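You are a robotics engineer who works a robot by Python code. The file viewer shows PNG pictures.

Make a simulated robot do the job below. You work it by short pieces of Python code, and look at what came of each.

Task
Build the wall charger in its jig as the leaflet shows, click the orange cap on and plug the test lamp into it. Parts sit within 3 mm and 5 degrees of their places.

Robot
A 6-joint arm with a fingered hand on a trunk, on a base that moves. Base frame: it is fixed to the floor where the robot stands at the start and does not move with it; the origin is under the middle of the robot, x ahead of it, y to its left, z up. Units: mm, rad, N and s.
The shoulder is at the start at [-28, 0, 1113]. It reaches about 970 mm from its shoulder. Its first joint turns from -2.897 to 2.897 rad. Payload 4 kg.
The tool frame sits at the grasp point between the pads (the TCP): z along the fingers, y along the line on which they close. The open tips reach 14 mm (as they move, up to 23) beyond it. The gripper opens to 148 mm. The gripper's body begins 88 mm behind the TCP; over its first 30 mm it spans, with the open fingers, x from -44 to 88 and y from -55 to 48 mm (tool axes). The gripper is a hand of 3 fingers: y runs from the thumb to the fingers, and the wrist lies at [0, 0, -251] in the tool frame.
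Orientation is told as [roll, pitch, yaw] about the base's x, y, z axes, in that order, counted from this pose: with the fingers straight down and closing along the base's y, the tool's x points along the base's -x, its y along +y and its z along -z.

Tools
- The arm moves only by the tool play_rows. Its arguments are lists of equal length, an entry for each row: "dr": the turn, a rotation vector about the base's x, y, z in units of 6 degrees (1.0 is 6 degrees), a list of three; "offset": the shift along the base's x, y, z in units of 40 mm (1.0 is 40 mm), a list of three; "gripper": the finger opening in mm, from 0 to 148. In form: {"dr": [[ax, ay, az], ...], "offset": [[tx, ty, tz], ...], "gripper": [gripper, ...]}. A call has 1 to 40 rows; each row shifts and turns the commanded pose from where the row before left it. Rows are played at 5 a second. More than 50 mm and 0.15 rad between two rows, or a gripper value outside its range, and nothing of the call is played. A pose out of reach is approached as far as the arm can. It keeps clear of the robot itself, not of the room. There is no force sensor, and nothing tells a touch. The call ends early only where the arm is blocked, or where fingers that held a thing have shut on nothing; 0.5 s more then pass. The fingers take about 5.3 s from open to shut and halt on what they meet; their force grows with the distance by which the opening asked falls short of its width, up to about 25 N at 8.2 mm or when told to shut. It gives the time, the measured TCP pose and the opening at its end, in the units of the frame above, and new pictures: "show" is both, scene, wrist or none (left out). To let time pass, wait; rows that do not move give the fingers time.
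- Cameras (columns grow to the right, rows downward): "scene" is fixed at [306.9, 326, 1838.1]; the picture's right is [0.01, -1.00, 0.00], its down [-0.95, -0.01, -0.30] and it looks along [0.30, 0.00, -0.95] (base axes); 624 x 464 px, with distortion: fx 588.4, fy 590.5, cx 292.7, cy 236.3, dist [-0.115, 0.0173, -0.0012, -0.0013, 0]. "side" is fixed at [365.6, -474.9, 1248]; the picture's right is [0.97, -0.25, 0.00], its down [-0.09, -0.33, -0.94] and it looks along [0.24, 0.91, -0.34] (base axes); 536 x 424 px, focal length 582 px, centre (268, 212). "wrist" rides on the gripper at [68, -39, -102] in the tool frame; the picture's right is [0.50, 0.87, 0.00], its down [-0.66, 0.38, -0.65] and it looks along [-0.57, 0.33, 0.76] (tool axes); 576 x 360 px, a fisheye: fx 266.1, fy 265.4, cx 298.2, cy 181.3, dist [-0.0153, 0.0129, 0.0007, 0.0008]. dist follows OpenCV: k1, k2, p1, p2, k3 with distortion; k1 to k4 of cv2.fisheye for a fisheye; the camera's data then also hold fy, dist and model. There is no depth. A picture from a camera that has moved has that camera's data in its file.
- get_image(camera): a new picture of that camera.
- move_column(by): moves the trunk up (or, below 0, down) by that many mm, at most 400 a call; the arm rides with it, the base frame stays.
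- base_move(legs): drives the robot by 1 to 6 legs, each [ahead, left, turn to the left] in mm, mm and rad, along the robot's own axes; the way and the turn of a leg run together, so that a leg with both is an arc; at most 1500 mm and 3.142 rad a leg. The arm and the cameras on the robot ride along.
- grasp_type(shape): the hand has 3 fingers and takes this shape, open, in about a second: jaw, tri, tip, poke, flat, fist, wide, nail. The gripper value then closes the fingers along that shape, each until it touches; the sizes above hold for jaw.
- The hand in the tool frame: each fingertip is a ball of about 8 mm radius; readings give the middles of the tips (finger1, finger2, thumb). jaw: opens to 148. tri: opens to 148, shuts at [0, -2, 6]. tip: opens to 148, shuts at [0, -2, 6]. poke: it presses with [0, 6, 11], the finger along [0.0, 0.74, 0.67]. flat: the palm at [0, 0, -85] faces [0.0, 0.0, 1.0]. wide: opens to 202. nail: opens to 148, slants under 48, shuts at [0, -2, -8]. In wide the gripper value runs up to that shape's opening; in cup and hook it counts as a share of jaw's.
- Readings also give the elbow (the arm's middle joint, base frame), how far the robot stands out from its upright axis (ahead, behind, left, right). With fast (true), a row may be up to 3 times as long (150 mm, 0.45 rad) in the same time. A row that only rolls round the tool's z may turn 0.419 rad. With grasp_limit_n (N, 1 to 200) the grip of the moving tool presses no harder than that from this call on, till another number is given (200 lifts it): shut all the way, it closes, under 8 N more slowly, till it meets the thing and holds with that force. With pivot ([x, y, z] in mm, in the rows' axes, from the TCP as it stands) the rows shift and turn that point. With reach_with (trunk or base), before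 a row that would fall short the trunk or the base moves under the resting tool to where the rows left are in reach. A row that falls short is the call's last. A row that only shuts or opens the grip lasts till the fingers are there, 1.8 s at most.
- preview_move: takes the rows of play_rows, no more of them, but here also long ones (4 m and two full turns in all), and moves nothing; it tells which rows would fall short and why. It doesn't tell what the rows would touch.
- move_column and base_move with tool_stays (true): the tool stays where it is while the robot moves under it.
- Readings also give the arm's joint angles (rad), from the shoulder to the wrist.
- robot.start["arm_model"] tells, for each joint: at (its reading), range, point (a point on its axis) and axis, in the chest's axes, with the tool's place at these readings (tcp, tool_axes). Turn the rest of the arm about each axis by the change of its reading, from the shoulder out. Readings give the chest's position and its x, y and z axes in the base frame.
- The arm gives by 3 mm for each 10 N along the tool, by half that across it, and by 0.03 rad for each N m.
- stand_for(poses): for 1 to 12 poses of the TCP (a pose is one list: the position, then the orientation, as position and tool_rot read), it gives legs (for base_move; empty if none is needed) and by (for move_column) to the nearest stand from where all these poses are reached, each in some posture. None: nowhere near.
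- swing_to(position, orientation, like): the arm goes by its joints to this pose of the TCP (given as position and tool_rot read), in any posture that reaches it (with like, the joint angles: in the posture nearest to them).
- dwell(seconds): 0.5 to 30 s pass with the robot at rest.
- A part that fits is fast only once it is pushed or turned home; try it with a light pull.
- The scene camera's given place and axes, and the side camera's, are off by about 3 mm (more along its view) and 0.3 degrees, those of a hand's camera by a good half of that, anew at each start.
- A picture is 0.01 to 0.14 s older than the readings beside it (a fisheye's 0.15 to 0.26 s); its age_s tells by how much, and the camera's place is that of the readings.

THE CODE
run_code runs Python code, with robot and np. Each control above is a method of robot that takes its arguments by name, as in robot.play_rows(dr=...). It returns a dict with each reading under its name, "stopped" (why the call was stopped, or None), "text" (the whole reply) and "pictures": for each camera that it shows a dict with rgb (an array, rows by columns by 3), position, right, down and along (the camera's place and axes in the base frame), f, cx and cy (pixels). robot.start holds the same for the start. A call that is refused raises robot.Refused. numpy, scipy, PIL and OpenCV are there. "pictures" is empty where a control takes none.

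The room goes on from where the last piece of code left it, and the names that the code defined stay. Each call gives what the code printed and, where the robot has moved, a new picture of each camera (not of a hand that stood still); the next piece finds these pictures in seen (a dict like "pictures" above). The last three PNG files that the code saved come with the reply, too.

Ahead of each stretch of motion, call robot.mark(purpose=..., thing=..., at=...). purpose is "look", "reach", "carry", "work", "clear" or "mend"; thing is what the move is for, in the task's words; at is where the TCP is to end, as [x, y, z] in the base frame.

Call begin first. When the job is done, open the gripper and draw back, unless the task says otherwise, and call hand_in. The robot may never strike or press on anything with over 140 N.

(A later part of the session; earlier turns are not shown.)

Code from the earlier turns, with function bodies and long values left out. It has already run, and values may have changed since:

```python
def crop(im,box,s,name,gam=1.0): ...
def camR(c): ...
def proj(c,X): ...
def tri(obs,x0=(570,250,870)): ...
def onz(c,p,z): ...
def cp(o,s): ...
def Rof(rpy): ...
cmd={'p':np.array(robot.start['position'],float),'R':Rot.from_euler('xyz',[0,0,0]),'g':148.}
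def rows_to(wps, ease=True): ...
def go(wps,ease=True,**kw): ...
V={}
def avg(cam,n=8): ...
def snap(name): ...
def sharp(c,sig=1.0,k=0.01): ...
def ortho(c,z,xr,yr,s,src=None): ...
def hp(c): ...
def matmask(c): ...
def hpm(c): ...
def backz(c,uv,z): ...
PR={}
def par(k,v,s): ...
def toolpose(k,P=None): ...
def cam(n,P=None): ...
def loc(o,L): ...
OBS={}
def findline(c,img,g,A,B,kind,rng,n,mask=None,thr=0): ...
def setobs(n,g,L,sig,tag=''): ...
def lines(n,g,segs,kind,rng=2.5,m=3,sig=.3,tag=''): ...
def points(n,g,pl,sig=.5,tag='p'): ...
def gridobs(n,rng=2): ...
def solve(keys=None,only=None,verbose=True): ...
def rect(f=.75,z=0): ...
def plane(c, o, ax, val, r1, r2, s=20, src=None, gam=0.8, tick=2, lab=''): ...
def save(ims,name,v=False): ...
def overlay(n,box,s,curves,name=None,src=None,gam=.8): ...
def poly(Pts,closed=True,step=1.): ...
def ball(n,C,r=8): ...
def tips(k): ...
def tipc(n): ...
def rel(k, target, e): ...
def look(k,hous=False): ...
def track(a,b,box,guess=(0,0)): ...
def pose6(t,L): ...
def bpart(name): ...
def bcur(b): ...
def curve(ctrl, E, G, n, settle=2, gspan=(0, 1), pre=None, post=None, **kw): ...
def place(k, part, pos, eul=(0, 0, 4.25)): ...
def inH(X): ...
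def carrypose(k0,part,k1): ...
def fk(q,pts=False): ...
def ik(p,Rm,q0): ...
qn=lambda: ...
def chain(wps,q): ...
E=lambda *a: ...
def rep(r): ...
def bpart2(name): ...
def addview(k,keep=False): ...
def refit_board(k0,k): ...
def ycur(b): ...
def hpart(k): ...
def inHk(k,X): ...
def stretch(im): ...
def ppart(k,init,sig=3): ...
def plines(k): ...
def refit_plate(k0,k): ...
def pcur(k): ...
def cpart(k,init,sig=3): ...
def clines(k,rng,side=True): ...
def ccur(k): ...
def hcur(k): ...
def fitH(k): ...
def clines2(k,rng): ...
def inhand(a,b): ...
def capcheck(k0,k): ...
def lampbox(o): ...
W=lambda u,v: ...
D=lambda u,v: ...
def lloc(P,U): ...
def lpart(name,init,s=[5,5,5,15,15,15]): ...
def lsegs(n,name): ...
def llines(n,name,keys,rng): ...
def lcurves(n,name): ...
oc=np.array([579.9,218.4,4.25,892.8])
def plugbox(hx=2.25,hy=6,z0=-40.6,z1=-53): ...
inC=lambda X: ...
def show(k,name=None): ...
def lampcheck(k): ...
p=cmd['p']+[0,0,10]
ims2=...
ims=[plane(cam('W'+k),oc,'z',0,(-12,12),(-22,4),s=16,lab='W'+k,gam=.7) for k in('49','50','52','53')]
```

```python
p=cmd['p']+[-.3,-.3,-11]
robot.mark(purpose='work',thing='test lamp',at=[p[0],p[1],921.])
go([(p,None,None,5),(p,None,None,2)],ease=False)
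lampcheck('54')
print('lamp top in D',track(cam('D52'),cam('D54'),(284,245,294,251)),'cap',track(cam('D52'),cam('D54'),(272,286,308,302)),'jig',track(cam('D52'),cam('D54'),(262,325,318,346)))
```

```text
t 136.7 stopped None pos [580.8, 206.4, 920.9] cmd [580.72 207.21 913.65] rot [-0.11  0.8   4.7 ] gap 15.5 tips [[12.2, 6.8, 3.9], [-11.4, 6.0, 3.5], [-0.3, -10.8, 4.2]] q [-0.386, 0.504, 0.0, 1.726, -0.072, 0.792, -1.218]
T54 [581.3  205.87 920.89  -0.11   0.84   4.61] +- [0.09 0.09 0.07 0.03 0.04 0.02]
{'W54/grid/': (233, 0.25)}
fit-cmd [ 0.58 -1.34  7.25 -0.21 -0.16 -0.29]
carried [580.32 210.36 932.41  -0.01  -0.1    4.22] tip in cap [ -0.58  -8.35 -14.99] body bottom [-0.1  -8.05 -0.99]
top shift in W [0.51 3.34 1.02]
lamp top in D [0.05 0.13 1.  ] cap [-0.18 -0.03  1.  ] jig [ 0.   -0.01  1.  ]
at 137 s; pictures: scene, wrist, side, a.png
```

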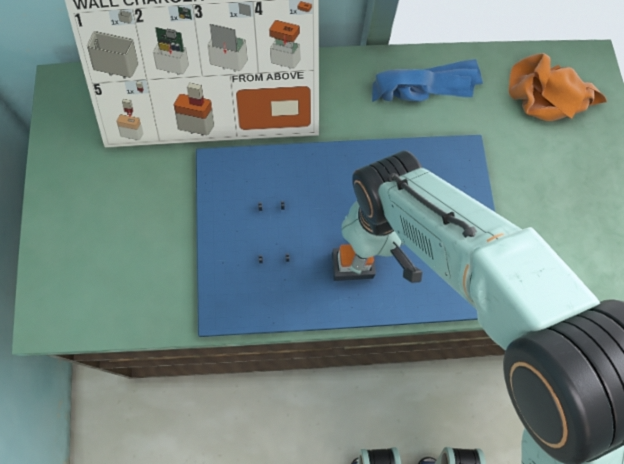

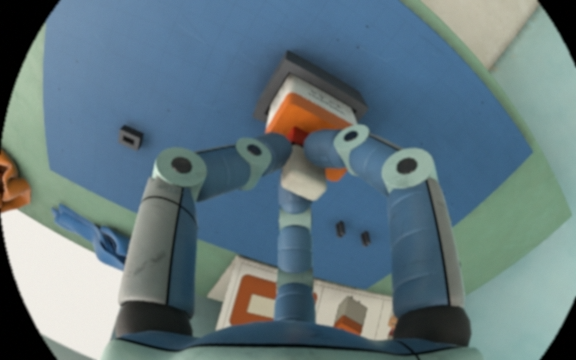

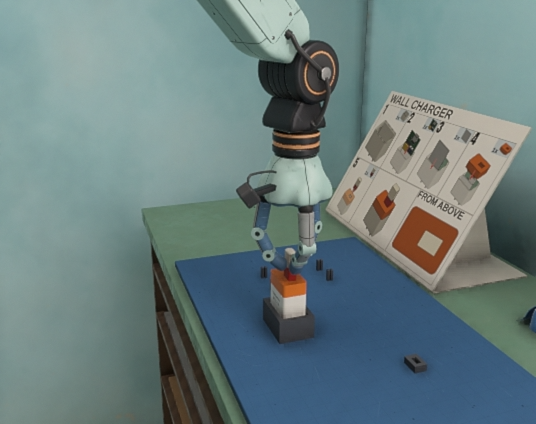

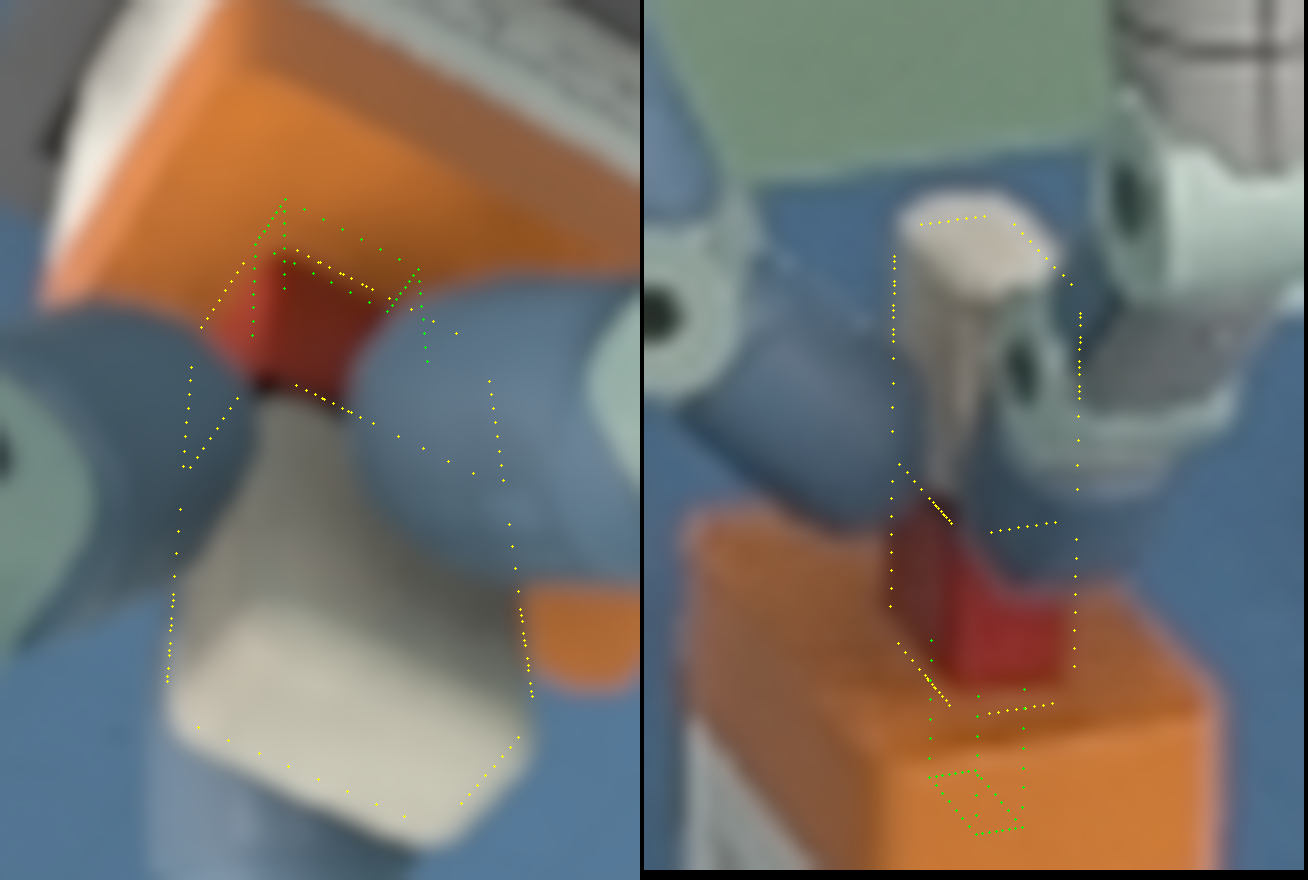

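```python
p=cmd['p']+[0,0,6.5];end=np.array([565.,150,1015])
robot.mark(purpose='clear',thing='test lamp',at=end.tolist())
curve([p+[0,0,55],p+[0,-5,85],end],(0,0,4.6),None,9,settle=2,pre=[(p,None,None,2),(p,None,34,1),(p,None,34,1)])
look('55')
lpart('L55',[580.2,210.5,934.3,0,0,4.6],[3,3,3,4,4,4])
for rng in(2.5,1.5,1.5):
    llines('W55','L55','wL wR tx ty mx my bx',rng);llines('D55','L55','wL wR tx ty mx my by',rng);llines('S55','L55','wL wR tx mx bx',rng)
    solve(['L55'],lambda k:k[1]=='L55',verbose=rng==1.5)
print('body bottom in cap',inC(pose6(PR['L55'],(0,0,-40.6))))
print('cap',track(cam('D47'),cam('D55'),(272,286,308,302)),'jig',track(cam('D47'),cam('D55'),(262,325,318,346)))
u=proj(cam('W55'),[[580,215,885]])[0].astype(int)
save([overlay('W55',(u[0]-55,max(0,u[1]-55),u[0]+55,u[1]+65),5,[]),overlay('D55',(250,235,330,350),6,[]),overlay('S55',(320,220,390,290),8,[])],'a.png')
save([overlay('S55',(80,0,325,150),5,[])],'b.png')
```

```text
t 140.6 stopped None pos [565.3, 149.3, 1017.5] cmd [ 565.  150. 1015.] rot [-0.34  0.23  4.7 ] gap 34.4 tips [[21.0, 11.6, 5.8], [-20.9, 12.2, 5.9], [-0.1, -24.6, 5.7]] q [-0.297, 0.272, 0.0, 1.792, -0.054, 0.944, -1.326]
T55 [ 565.14  148.29 1017.47   -0.08    0.2     4.66] +- [0.23 0.22 0.18 0.05 0.06 0.03]
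{'W55/grid/': (161, 0.26)}
fit-cmd [ 0.14 -1.71  2.47 -0.08  0.2   0.06]
L55 [579.93 210.8  934.68  -2.01   1.49   4.42] +- [0.27 0.42 0.23 1.52 1.05 1.5 ]
{'W55/L55/e': (6, 0.57), 'D55/L55/e': (14, 0.2), 'S55/L55/e': (7, 0.34)}
L55 [579.69 210.81 934.85  -2.26   0.86   3.5 ] +- [0.23 0.36 0.21 1.54 0.67 1.48]
{'W55/L55/e': (6, 0.61), 'D55/L55/e': (14, 0.22), 'S55/L55/e': (10, 0.51)}
body bottom in cap [-1.4  -9.14  1.49]
cap [-0.03 -0.18  0.95] jig [-0.29  0.59  0.94]
at 141 s; pictures: scene, wrist, side, a.png, b.png
```

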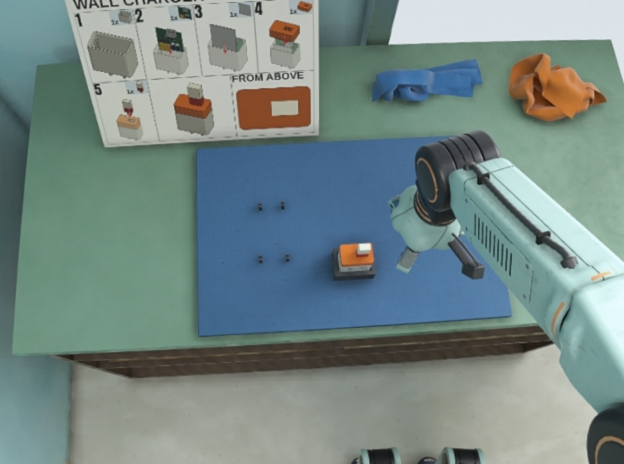

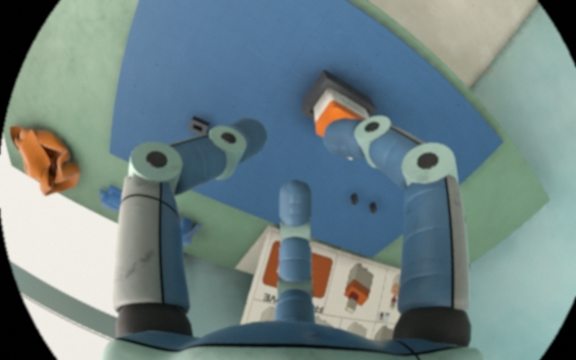

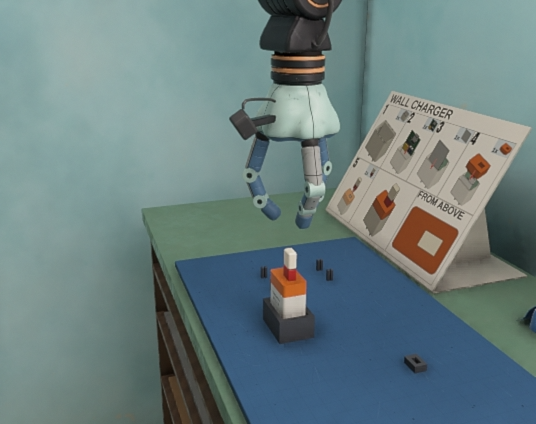

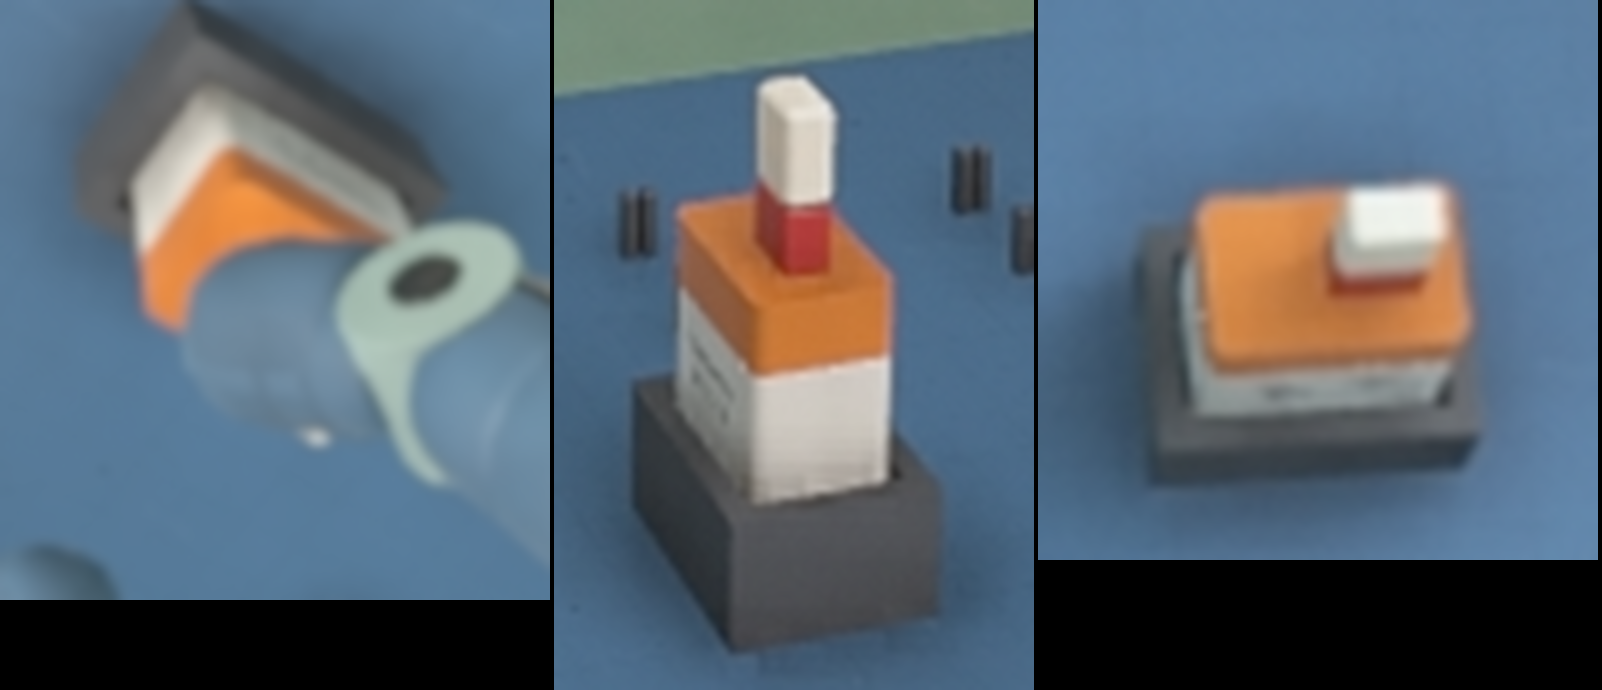

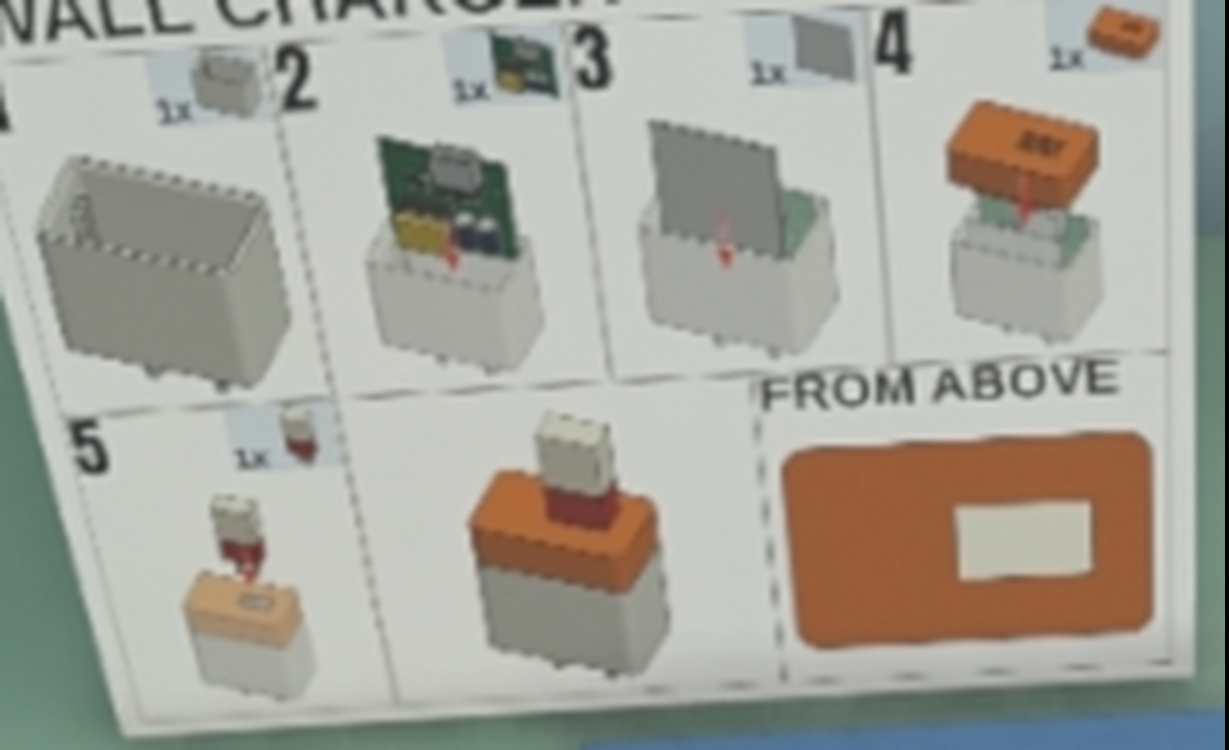

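```python
OBS.pop(('W55','L55','e'),None)
lpart('L55',[580.0,210.5,934.3,0,0,4.6],[3,3,3,3,3,3])
for rng in(1.5,1.5):
    llines('D55','L55','wL wR tx ty mx my by',rng);llines('S55','L55','wL wR tx ty mx bx',rng)
    solve(['L55'],lambda k:k[1]=='L55',verbose=True)
print('mid in cap',inC(pose6(PR['L55'],(0,0,-20))),'body bottom',inC(pose6(PR['L55'],(0,0,-40.6))))
print('lamp foot 54->55',track(cam('D54'),cam('D55'),(287,277,299,284)))
print('jig',[track(cam('D47'),cam('D55'),b) for b in((258,296,269,322),(276,314,312,324),(308,310,320,336))])
save([overlay('D55',(268,240,312,300),14,lcurves('D55','L55')),overlay('S55',(335,230,385,280),16,lcurves('S55','L55'))],'a.png')
save([np.clip(V['0']['S']['rgb'],0,255).astype(np.uint8),np.clip(V['55']['S']['rgb'],0,255).astype(np.uint8)],'b.png')
```

```text
L55 [579.74 210.   934.65   1.34   0.81   5.39] +- [0.25 0.28 0.22 1.39 0.82 1.49]
{'D55/L55/e': (14, 0.13), 'S55/L55/e': (10, 0.24)}
L55 [579.66 209.95 934.66   1.57   0.52   5.11] +- [0.24 0.29 0.22 1.39 0.68 1.45]
{'D55/L55/e': (14, 0.12), 'S55/L55/e': (11, 0.25)}
mid in cap [-1.05 -7.87 21.87] body bottom [-1.25 -7.3   1.28]
lamp foot 54->55 [-0.29 -0.04  0.79]
jig [array([-0.02,  0.21,  1.02]), array([ 0.49, -0.18,  0.92]), array([0.09, 0.14, 0.88])]
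at 141 s; pictures: a.png, b.png
```

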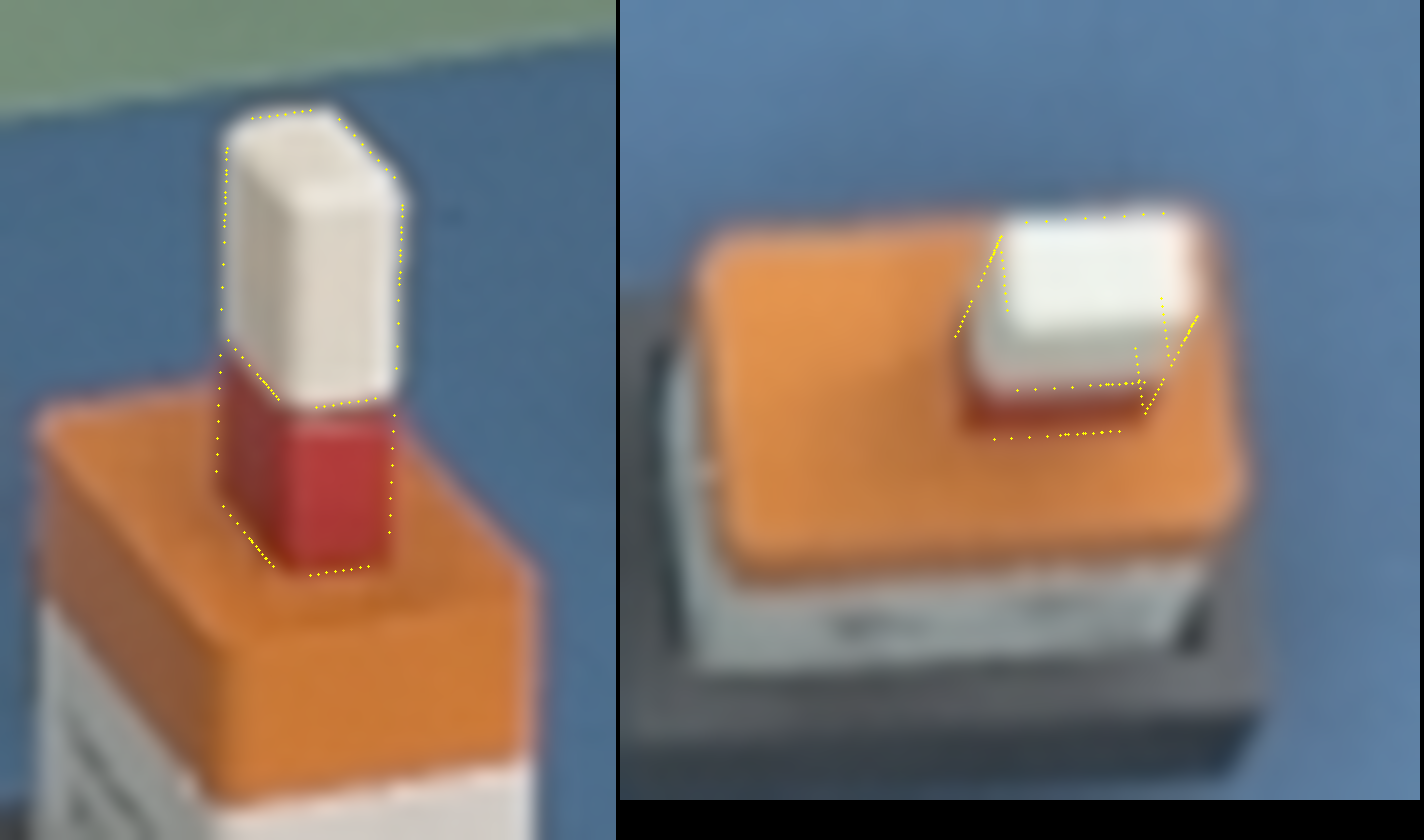

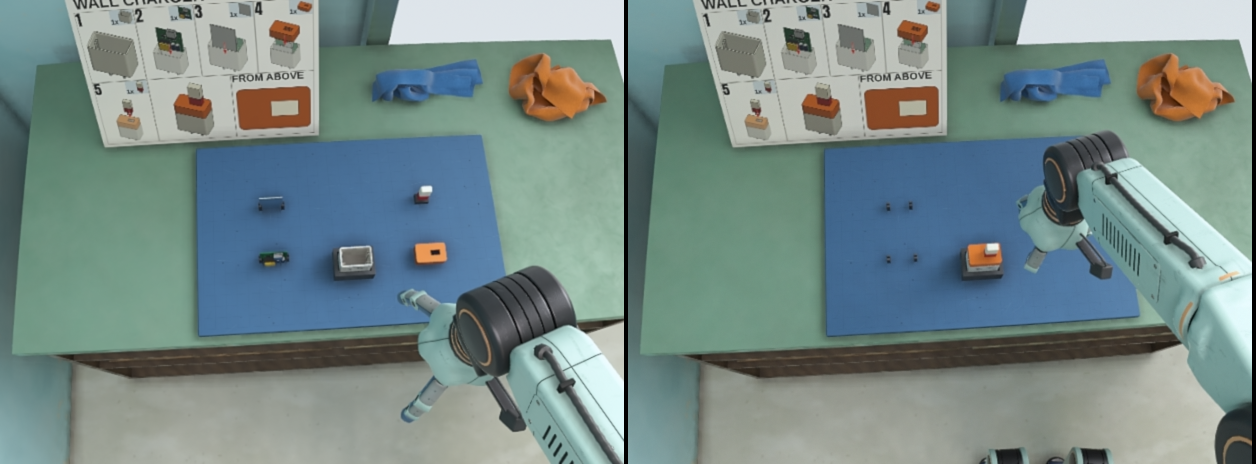

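Request:
hand_in()

```text
Handed in.
```

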